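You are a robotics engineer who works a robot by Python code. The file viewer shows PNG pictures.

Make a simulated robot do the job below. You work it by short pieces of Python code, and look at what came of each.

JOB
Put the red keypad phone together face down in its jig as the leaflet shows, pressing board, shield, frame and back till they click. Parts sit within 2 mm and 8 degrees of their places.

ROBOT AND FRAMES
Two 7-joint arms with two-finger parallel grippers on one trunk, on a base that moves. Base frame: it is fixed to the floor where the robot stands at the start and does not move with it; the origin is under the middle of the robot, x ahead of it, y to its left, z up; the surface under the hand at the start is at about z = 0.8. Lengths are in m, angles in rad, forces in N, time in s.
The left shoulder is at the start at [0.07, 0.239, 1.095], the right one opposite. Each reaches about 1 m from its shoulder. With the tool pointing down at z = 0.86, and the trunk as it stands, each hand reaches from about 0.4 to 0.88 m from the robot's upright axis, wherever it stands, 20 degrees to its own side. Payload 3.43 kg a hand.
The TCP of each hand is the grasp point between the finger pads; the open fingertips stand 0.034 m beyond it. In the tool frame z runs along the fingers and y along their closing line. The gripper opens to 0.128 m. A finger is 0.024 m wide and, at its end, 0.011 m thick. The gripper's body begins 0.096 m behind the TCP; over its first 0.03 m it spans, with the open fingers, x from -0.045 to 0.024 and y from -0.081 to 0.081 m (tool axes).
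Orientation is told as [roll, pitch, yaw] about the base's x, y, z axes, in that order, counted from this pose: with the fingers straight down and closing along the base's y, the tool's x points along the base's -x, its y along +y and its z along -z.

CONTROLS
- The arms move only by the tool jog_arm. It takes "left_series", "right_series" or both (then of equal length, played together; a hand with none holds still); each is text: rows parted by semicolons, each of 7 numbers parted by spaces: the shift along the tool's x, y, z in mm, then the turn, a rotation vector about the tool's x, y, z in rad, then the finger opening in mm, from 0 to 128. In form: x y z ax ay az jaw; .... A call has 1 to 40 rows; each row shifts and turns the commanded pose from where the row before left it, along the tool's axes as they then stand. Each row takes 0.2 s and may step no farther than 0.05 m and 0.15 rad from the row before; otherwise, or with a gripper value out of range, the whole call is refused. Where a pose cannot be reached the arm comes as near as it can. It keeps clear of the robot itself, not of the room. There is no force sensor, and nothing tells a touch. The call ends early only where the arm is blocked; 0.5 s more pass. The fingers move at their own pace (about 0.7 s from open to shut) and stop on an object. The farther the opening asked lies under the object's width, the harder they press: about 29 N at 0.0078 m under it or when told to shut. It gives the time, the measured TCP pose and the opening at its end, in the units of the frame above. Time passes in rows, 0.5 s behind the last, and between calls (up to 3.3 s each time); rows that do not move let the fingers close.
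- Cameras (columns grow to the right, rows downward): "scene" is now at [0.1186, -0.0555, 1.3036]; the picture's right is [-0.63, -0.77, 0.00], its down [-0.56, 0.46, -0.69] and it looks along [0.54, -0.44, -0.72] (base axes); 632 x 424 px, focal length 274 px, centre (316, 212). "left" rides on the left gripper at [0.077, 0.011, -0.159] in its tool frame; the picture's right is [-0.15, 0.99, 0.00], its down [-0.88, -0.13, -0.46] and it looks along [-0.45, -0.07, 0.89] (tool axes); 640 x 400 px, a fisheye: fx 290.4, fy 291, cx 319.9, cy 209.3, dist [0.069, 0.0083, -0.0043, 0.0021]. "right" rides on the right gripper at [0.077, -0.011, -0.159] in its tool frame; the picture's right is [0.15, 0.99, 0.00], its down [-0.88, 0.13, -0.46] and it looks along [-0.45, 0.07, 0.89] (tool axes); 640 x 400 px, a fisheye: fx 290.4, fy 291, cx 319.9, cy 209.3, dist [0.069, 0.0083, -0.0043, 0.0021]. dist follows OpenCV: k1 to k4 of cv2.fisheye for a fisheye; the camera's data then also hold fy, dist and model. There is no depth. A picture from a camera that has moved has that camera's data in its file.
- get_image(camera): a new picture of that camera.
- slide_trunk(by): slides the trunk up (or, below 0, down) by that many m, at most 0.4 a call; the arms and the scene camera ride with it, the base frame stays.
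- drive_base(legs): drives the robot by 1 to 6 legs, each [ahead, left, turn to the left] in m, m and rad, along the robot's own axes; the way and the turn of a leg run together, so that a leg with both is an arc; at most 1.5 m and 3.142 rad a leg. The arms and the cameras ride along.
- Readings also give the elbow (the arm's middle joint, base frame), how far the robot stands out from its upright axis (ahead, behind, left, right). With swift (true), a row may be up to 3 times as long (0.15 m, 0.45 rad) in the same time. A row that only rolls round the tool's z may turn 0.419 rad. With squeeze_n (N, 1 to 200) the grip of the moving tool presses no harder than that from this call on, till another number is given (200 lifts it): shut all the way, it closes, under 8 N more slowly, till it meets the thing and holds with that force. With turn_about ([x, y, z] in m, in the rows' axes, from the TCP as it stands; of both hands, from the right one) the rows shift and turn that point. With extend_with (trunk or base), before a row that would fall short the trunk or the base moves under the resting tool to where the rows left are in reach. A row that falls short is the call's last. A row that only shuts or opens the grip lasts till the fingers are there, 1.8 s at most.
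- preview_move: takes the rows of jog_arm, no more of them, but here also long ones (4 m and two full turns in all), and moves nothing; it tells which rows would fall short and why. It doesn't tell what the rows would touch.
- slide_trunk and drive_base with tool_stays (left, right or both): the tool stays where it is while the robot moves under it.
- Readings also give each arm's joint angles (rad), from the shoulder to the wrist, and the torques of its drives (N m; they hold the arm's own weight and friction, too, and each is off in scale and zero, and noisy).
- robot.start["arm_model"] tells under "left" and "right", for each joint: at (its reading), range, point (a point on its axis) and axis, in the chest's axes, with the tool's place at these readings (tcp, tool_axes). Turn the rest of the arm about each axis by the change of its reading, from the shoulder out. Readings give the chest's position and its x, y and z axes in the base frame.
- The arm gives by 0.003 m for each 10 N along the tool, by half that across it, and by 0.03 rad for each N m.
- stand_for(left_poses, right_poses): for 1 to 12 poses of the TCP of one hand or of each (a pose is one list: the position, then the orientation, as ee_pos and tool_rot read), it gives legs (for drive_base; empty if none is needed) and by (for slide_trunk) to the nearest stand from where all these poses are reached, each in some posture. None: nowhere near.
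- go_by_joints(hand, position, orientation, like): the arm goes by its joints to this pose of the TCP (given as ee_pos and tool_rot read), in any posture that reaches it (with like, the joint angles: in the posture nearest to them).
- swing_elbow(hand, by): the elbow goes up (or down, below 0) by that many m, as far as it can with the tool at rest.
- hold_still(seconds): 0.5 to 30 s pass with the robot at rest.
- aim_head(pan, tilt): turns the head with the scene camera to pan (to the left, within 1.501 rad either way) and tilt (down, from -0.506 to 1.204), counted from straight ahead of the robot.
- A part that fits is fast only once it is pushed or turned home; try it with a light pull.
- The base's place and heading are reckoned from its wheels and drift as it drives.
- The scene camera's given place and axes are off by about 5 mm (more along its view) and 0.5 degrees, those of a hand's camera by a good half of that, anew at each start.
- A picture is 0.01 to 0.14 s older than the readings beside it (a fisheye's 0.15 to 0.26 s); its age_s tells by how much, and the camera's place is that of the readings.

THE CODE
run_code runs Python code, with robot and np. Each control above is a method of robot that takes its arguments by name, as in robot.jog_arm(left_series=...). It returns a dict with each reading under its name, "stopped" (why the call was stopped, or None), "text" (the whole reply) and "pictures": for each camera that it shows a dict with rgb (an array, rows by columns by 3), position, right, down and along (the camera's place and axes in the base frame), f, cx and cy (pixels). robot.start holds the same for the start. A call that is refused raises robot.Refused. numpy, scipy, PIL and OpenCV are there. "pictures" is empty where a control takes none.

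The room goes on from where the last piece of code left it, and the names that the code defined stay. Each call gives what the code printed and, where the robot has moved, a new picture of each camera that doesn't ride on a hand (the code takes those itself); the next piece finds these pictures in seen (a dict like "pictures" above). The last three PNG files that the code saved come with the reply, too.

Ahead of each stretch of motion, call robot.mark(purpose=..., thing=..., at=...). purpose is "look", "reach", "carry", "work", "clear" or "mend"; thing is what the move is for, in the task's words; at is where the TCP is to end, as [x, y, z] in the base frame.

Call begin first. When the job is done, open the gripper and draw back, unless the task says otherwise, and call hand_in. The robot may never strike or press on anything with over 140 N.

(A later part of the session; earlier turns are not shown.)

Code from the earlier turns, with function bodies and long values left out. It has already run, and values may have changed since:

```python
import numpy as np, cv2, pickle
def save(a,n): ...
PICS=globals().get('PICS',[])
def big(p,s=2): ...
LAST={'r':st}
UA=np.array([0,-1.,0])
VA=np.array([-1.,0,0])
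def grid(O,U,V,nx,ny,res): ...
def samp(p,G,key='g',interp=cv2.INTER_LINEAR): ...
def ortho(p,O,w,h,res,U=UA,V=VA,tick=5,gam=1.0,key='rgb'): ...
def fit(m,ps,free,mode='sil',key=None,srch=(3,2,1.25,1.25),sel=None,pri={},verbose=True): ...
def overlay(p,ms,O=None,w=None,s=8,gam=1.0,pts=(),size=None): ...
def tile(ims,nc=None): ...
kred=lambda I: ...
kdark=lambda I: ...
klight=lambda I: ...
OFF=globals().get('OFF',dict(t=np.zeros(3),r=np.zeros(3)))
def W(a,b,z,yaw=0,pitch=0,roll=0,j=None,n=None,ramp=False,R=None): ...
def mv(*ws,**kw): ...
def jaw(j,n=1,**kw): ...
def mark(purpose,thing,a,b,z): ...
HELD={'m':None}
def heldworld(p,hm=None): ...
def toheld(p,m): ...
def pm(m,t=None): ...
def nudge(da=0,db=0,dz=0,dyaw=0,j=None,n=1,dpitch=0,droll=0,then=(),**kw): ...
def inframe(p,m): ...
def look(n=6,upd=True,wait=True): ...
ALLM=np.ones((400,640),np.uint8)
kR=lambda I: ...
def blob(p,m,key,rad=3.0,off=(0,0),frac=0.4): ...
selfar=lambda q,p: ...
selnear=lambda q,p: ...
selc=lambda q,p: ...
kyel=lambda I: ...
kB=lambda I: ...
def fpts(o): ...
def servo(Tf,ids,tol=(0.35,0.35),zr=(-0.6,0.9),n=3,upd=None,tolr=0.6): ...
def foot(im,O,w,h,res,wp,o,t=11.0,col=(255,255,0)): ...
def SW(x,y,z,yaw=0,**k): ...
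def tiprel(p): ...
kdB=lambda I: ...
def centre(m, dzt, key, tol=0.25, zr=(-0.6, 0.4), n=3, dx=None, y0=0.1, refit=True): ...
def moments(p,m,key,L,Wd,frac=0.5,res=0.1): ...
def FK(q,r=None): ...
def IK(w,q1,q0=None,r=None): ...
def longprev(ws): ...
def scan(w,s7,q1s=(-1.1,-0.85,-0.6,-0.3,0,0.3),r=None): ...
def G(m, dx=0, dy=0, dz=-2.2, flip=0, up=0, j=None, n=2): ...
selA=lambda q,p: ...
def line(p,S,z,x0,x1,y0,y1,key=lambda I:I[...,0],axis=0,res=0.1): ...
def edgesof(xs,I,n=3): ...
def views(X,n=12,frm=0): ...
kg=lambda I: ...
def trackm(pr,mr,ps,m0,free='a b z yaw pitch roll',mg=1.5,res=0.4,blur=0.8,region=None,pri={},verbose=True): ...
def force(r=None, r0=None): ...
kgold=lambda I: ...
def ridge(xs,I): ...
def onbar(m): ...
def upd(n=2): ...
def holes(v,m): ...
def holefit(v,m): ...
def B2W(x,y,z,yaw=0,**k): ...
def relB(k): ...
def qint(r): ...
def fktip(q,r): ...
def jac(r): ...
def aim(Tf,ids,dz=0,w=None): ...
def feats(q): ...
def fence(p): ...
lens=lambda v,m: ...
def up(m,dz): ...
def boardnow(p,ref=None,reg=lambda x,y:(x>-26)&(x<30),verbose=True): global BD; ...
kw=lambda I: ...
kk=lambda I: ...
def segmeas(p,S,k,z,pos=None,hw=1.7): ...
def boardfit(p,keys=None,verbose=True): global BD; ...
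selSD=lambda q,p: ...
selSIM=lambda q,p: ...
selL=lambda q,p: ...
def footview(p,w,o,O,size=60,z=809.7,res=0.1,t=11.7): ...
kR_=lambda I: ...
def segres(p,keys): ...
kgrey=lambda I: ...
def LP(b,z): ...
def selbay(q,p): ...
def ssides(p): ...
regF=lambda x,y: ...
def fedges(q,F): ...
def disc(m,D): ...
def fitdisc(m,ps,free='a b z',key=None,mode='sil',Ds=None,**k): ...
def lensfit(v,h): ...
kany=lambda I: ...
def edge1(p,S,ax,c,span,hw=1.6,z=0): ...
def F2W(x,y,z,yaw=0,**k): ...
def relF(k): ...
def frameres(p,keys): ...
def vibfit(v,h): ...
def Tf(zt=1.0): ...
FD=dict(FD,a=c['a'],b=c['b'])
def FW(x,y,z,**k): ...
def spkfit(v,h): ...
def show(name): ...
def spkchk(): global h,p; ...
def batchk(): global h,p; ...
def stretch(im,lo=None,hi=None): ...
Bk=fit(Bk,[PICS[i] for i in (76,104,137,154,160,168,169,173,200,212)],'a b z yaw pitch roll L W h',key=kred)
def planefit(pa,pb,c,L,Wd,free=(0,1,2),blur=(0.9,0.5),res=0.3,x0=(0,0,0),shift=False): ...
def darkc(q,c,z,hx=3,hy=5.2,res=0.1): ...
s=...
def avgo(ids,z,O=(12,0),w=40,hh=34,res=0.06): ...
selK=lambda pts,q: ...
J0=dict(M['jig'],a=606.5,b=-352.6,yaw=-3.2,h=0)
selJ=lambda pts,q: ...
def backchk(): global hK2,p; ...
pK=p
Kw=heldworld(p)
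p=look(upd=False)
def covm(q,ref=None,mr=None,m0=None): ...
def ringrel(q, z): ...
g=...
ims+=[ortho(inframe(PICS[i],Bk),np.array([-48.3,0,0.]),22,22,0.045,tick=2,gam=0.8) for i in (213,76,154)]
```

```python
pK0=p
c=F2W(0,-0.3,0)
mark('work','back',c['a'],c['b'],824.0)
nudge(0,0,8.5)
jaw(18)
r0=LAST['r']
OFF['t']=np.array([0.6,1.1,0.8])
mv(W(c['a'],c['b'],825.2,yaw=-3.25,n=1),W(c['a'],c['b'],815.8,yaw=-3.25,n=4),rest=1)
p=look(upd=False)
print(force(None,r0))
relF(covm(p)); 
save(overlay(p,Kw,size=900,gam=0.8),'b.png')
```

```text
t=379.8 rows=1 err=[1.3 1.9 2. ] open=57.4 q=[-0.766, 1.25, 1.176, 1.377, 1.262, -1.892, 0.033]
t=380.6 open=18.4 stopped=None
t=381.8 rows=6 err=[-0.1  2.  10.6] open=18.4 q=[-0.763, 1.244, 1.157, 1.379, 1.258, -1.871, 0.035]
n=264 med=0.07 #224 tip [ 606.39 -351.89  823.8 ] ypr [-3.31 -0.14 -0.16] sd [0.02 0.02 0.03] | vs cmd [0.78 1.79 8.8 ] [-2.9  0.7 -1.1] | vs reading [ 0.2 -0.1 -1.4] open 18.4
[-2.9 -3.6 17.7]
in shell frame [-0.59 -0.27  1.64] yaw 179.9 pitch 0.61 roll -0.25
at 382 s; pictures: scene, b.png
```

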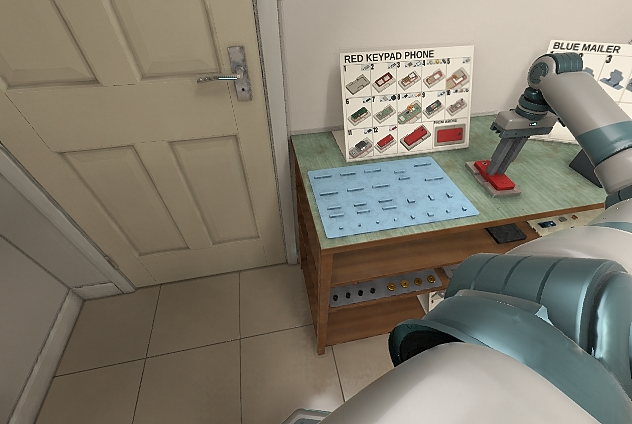

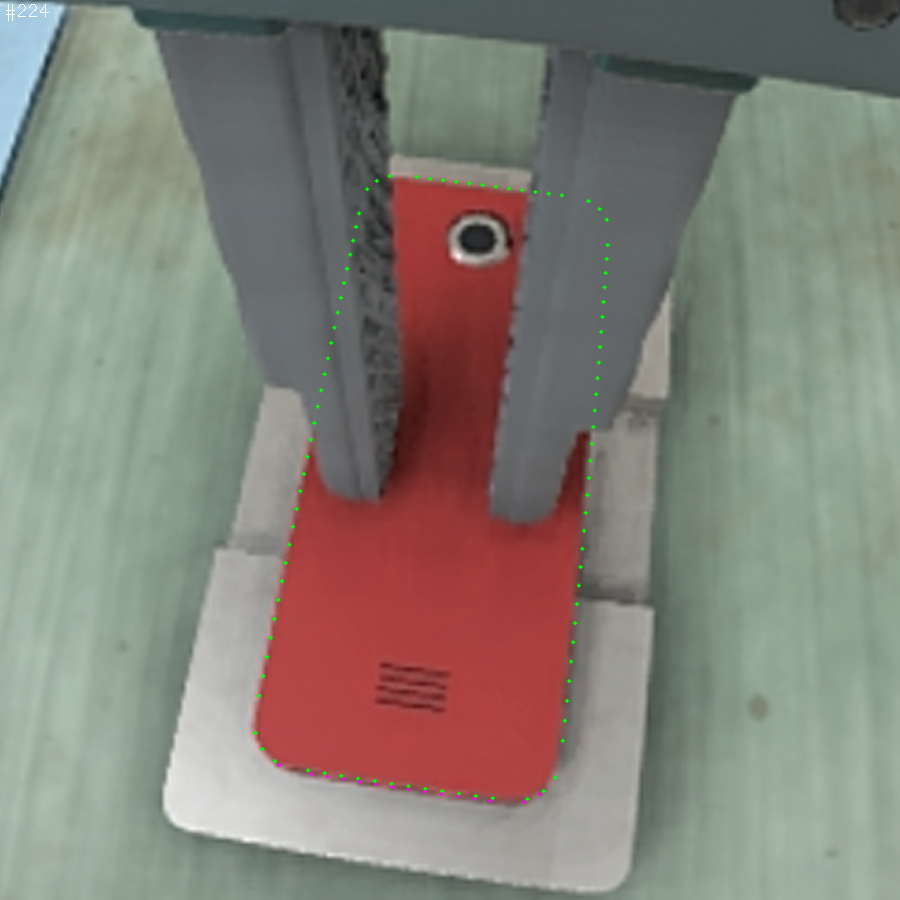

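```python
mv(W(c['a'],c['b'],828.5,yaw=-3.25,n=2))
jaw(58)
p=look(upd=False)
for q in (pK0,p): relF(covm(q)); ringrel(q,0)
ims=[ortho(inframe(q,FD),np.array([48.3,-0.2,1.5]),22,22,0.045,tick=2,gam=0.8) for q in (pK0,p)]
save(tile(ims),'a.png'); save(overlay(p,Kw,size=900,gam=0.8),'b.png')
selF=lambda pts,q:(pts[:,0]<-52); selN=lambda pts,q:(pts[:,0]>16)
for q in (pK0,p):
    qq=dict(q,mask=ALLM)
    g=trackm(dict(pK,mask=ALLM),Kw,[qq],Kw,free='a b',mg=4,region=lambda x,y:((np.abs(x-46)<8)&(np.abs(y)<9)),verbose=False); print('grille',end=' '); relF(g)
    print('far edge',edge1(qq,FD,0,62,(-15,15),hw=1.8))
```

```text
t=383.3 rows=2 err=[0.4 2.4 1.7] open=18.4 q=[-0.759, 1.244, 1.173, 1.384, 1.255, -1.89, 0.035]
t=383.9 open=58.1 stopped=None
n=258 med=0.07 #225 tip [ 606.26 -352.52  828.45] ypr [-3.32  0.06  0.11] sd [0.02 0.03 0.03] | vs cmd [0.65 1.16 0.75] [ 2.   3.9 -1.3] | vs reading [ 0.3  0.  -1.3] open 58.1
in shell frame [-0.33 -0.53  2.73] yaw 179.88 pitch 0.09 roll -0.25
in shell frame [47.65  0.17  1.5 ] yaw 3.22 pitch 0 roll 0
in shell frame [ 0.59 -0.29  1.44] yaw 179.87 pitch 0.06 roll -0.25
in shell frame [48.25  0.1   1.5 ] yaw 3.22 pitch 0 roll 0
grille in shell frame [-0.25 -0.13  2.63] yaw -179.98 pitch -0.14 roll -0.25
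far edge (62.71, 55)
grille in shell frame [ 0.38 -0.21  2.63] yaw -179.98 pitch -0.14 roll -0.25
far edge (62.65, 49)
at 384 s; pictures: scene, a.png, b.png
```

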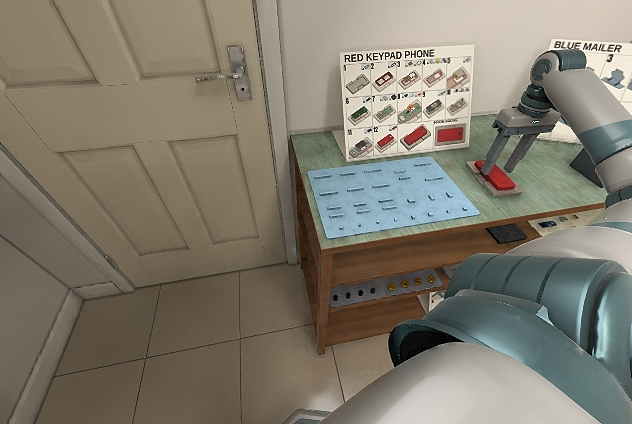

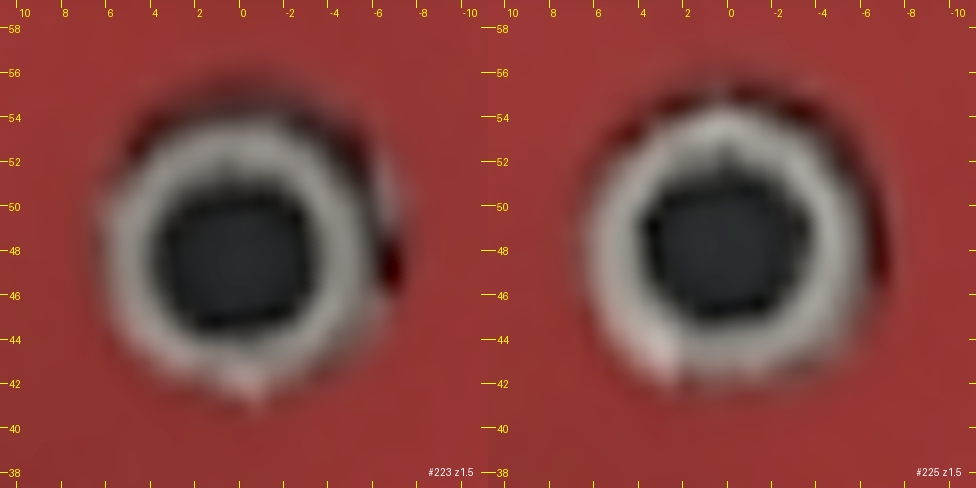

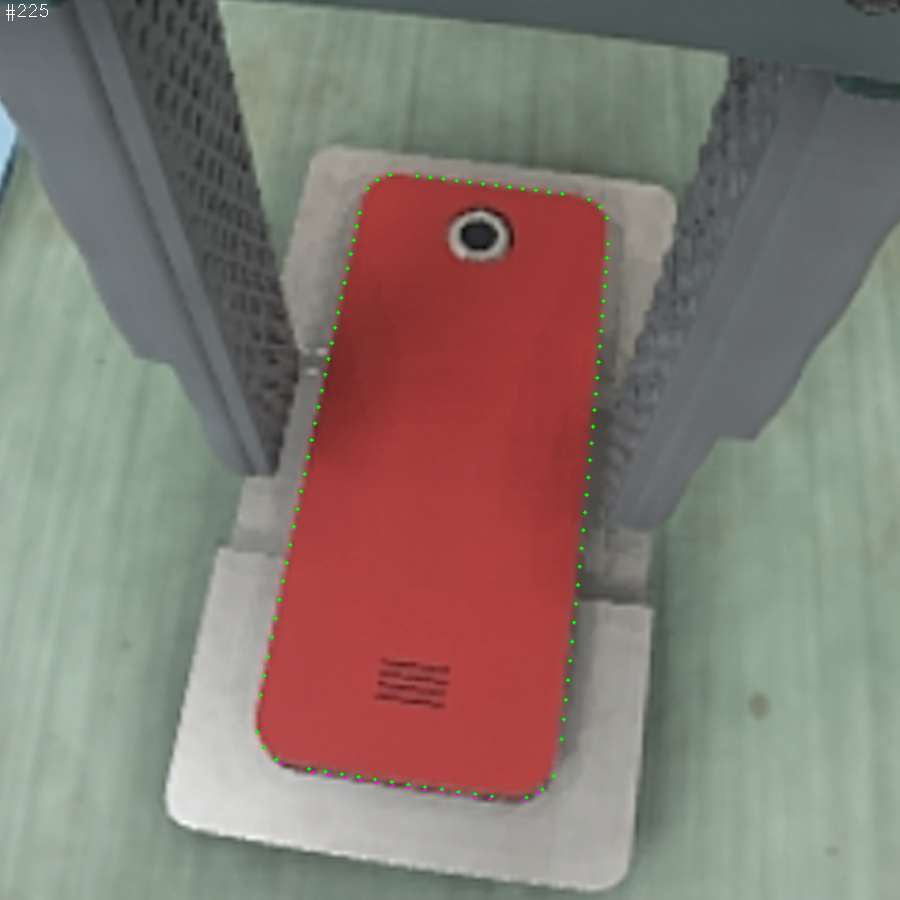

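```python
Kh=covm(p); pH=p; c=dict(Kh)
mark('work','back (light pull)',c['a'],c['b'],820.4)
mv(W(c['a'],c['b'],820.5,yaw=-3.33,n=2))
p=look(upd=False); pm(toheld(p,Kh))
```

```text
t=385.2 rows=2 err=[1.8 0.4 3. ] open=58.1 q=[-0.756, 1.244, 1.154, 1.379, 1.257, -1.874, 0.035]
n=249 med=0.07 #226 tip [ 607.97 -351.93  821.09] ypr [-3.31  0.04  0.11] sd [0.02 0.03 0.03] | vs cmd [1.78 1.77 1.39] [1.9 3.6 0.3] | vs reading [-0.4  0.5 -1.5] open 58.1
a=-1.14 b=-0.73 z=2.63 yaw=179.96 pitch=0.10 roll=-0.14
at 386 s; pictures: scene
```

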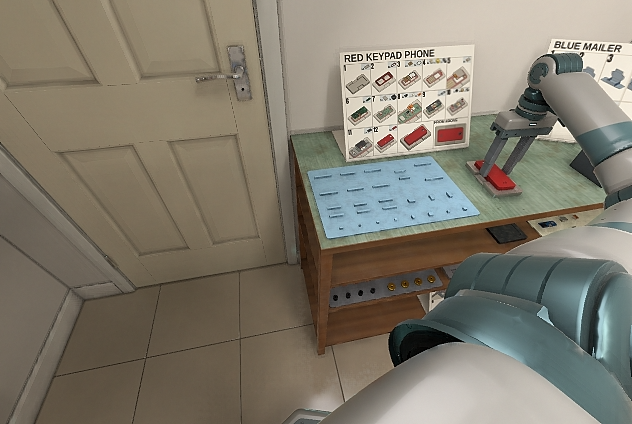

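```python
nudge(0,-0.6,-0.5)
jaw(0,squeeze_n=10)
pG=look(upd=False); Kg=covm(pG); relF(Kg); ringrel(pG,0)
nudge(0,0,3.0,n=2)
p=look(upd=False); Ku=covm(p); relF(Ku); ringrel(p,0)
ims=[ortho(inframe(q,dict(K,yaw=K['yaw']-180)),np.array([48,0,0.]),22,22,0.045,tick=2,gam=0.8) for q,K in ((pG,Kg),(p,Ku))]
save(tile(ims),'a.png'); save(tile([overlay(pG,Kg,size=700,gam=0.8),overlay(p,Ku,size=700,gam=0.8)]),'b.png')
```

```text
t=386.4 rows=1 err=[2.3 1.6 1.9] open=58.1 q=[-0.756, 1.244, 1.152, 1.374, 1.257, -1.873, 0.031]
t=387.5 open=51.6 stopped=None
n=258 med=0.07 #227 tip [ 607.59 -353.18  820.25] ypr [-3.33 -0.16  0.1 ] sd [0.02 0.02 0.03] | vs cmd [1.39 1.12 1.05] [1.6 0.1 0. ] | vs reading [-0.1 -0.3 -0.9] open 51.2
in shell frame [ 0.72 -0.77  1.32] yaw 179.87 pitch -0.18 roll -0.25
in shell frame [48.09 -0.62  1.5 ] yaw 3.22 pitch 0 roll 0
t=388.7 rows=2 err=[1.3 2.  2.6] open=51.2 q=[-0.754, 1.243, 1.157, 1.379, 1.255, -1.876, 0.033]
n=254 med=0.07 #228 tip [ 607.98 -352.69  822.44] ypr [-3.35 -0.1   0.1 ] sd [0.02 0.02 0.03] | vs cmd [1.79 1.6  0.24] [ 1.7  1.2 -0.4] | vs reading [-0.1 -0.  -2.1] open 51.2
in shell frame [ 1.06 -0.28  3.55] yaw 179.85 pitch -0.18 roll -0.25
in shell frame [49.91 -0.05  1.5 ] yaw 3.22 pitch 0 roll 0
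at 389 s; pictures: scene, a.png, b.png
```

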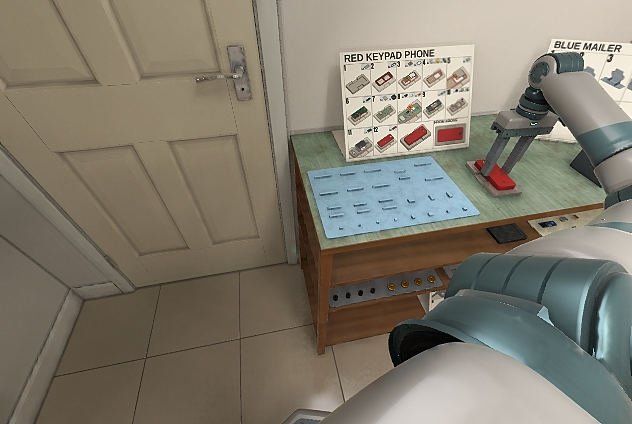

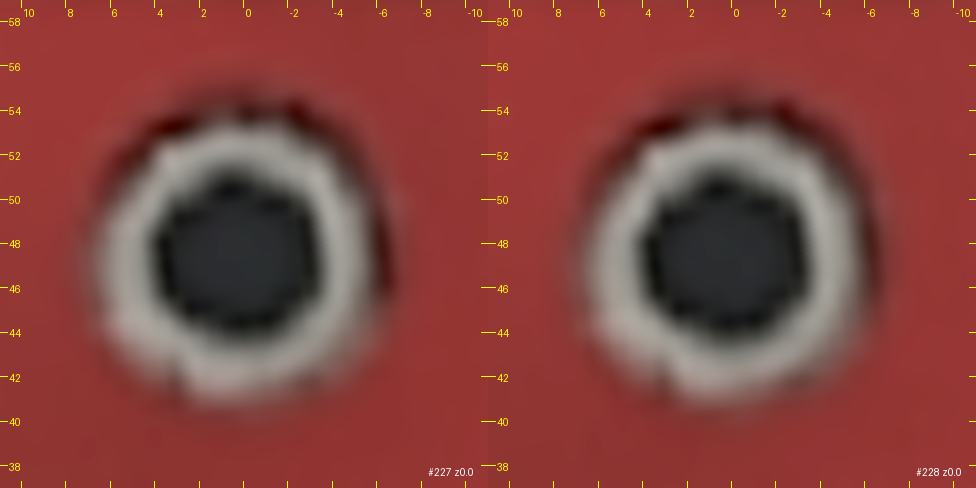

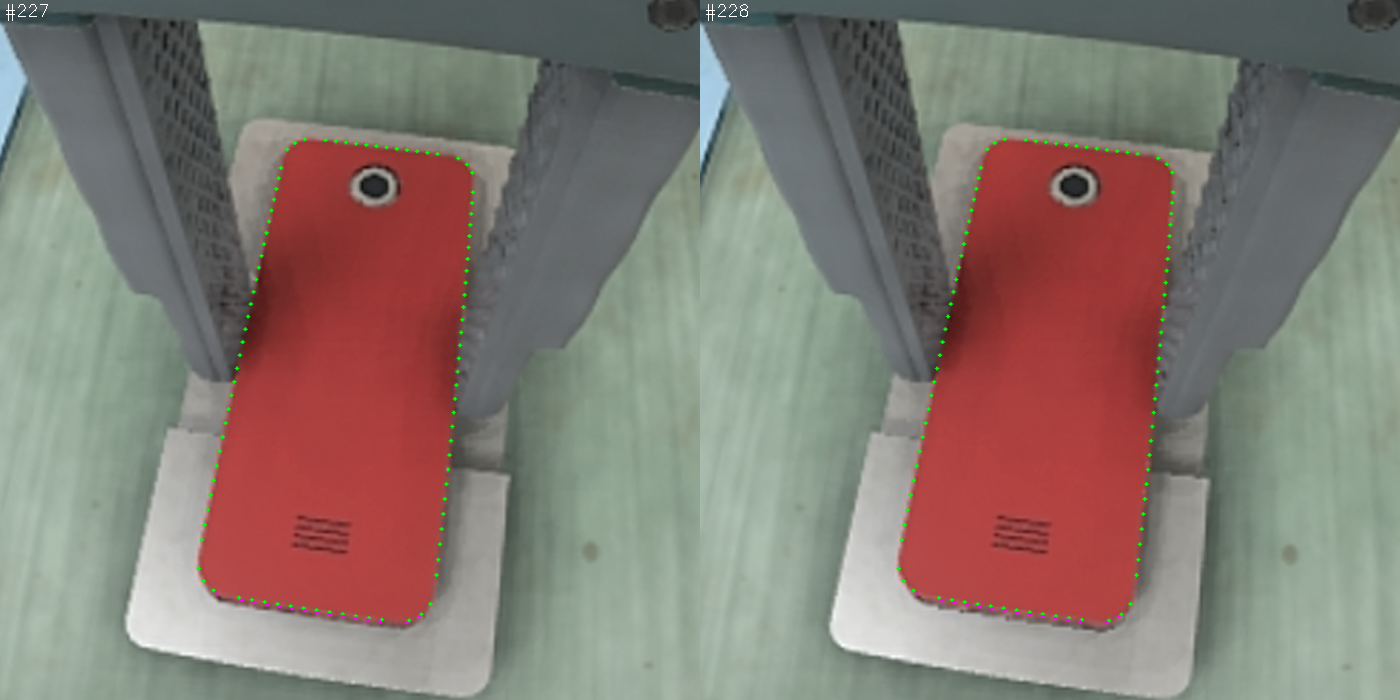

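```python
nudge(-0.3,0,-3.1,n=2)
p=look(upd=False); relF(covm(p))
mark('clear','back',c['a']-30,c['b'],930)
jaw(62,squeeze_n=200)
p=look(upd=False); Kf=covm(p); relF(Kf); ringrel(p,0)
Jf=fit(J0,[dict(p,mask=p['mask0'])],'a b yaw',key=klight,sel=selJ,mode='top'); pm(Kf)
save(overlay(p,Kf,size=800,gam=0.8),'b.png')
```

```text
t=389.9 rows=2 err=[1.8 2.6 2.1] open=51.2 q=[-0.754, 1.239, 1.154, 1.382, 1.253, -1.873, 0.033]
n=263 med=0.07 #229 tip [ 607.17 -352.62  820.24] ypr [-3.33 -0.19  0.08] sd [0.02 0.02 0.03] | vs cmd [1.28 1.67 1.14] [ 1.2 -0.3  0. ] | vs reading [ 0.  -0.4 -0.7] open 51.2
in shell frame [ 0.45 -0.25  1.24] yaw 179.86 pitch -0.29 roll -0.25
t=391.1 open=62.2 stopped=None
n=249 med=0.07 #230 tip [ 606.18 -352.66  819.66] ypr [-3.35 -0.1   0.1 ] sd [0.02 0.02 0.03] | vs cmd [0.28 1.63 0.56] [ 1.6  1.2 -0.3] | vs reading [-0.5  0.1 -1.5] open 62.2
in shell frame [ 0.08 -0.26  1.49] yaw 179.85 pitch -0.02 roll -0.25
in shell frame [47.59 -0.03  1.5 ] yaw 3.22 pitch 0 roll 0
a=606.98(0.06) b=-352.80(0.17) yaw=-3.18(0.19) | n [22] med 0.16px
a=606.29 b=-352.54 z=823.78 yaw=176.63 pitch=-0.02 roll=-0.25
at 392 s; pictures: scene, b.png
```

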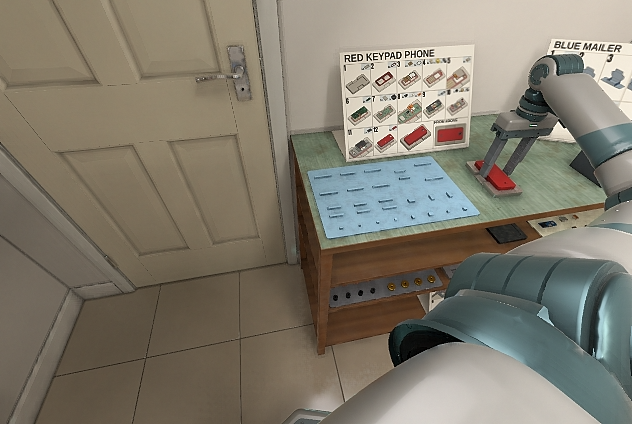

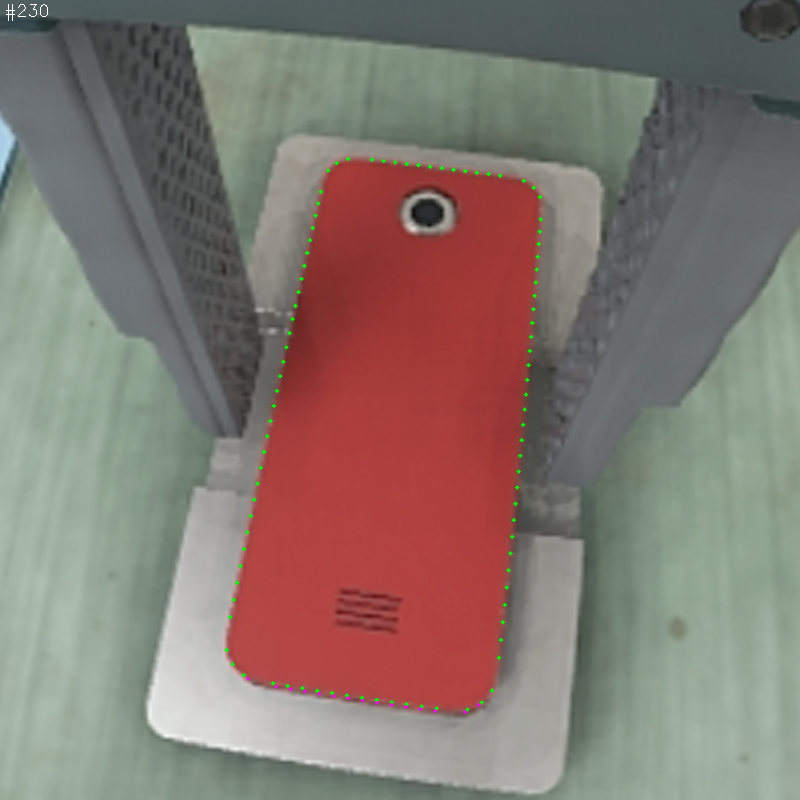

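```python
mv(W(606.2,-352.6,850,yaw=-3.3,n=1),W(c['a']-30,c['b'],930,yaw=-3.3,n=3))
p=look(upd=False); relF(covm(p,m0=Kf))
save(big(p),'a.png')
s=robot.get_image(camera='scene')['pictures']['scene']['rgb']
save(cv2.resize(s[30:260,280:620],None,fx=4,fy=4,interpolation=cv2.INTER_CUBIC),'b.png')
```

```text
NOT MOVED: right hand would fall short: row 4 (row 4: joint 1, 6 at its end (1 is at the shoulder); short by 0.005 m and 0.0 rad; another posture of the arm reaches the last pose; with extend_with the robot looks for a place from which the rows are in reach)
Traceback (most recent call last):
  File "code304", line 1, in <module>
    mv(W(606.2,-352.6,850,yaw=-3.3,n=1),W(c['a']-30,c['b'],930,yaw=-3.3,n=3))
    ~~^^^^^^^^^^^^^^^^^^^^^^^^^^^^^^^^^^^^^^^^^^^^^^^^^^^^^^^^^^^^^^^^^^^^^^^
RuntimeError: reach
at 392 s; pictures: scene
```

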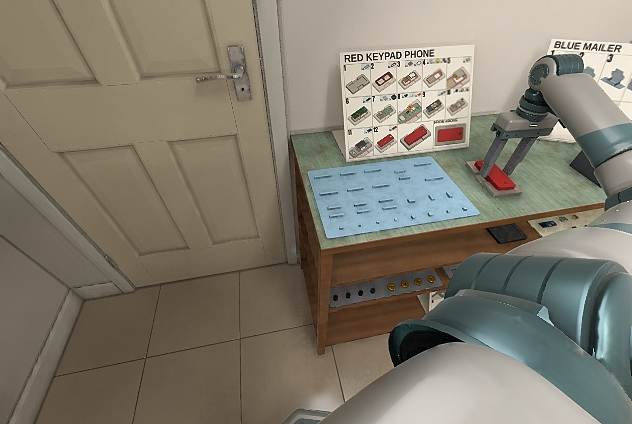

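```python
mark('clear','back',590,-290,925)
mv(W(606.2,-352.6,852,yaw=-3.3,n=1),W(590,-290,925,yaw=-3.3,n=3))
p=look(upd=False); relF(covm(p,m0=Kf))
save(big(p),'a.png')
s=robot.get_image(camera='scene')['pictures']['scene']['rgb']
save(cv2.resize(s[30:260,280:620],None,fx=4,fy=4,interpolation=cv2.INTER_CUBIC),'b.png')
```

```text
t=393.1 rows=4 err=[-1.   1.6  3.5] open=62.2 q=[-1.089, 1.309, 1.56, 1.583, 1.442, -2.018, 0.269]
n=280 med=0.09 #231 tip [ 589.25 -289.31  926.05] ypr [-3.33 -0.15  0.08] sd [0.07 0.05 0.04] | vs cmd [-0.15  1.79  1.85] [ 1.3  0.3 -0.6] | vs reading [ 0.9  0.2 -2.1] open 62.2
in shell frame [ 1.32 -0.39  0.31] yaw 179.7 pitch -1.29 roll -0.25
at 394 s; pictures: scene, a.png, b.png
```

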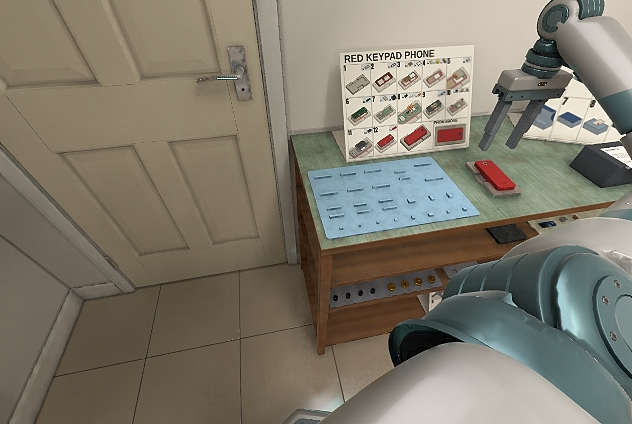

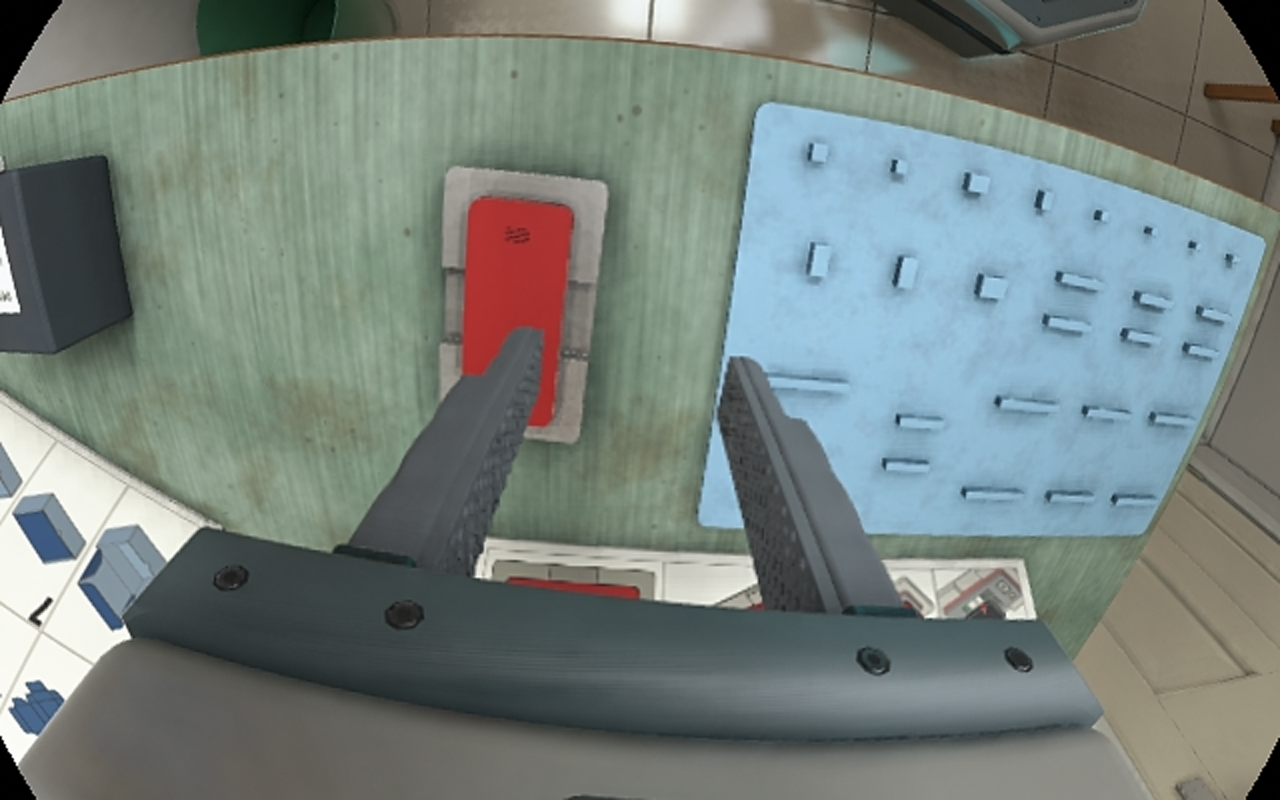

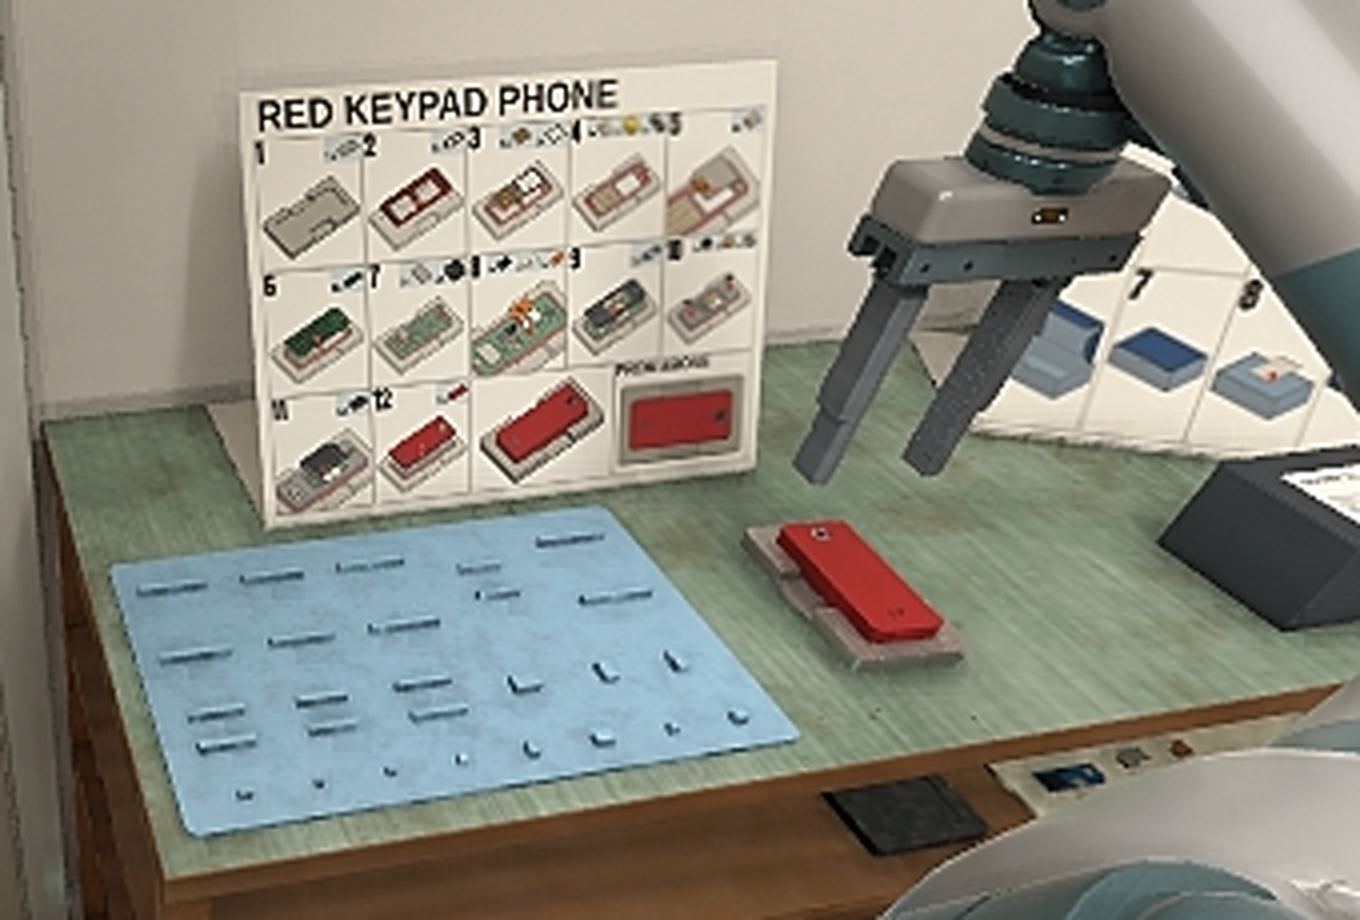

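Request:
hand_in()

```text
Handed in.
```

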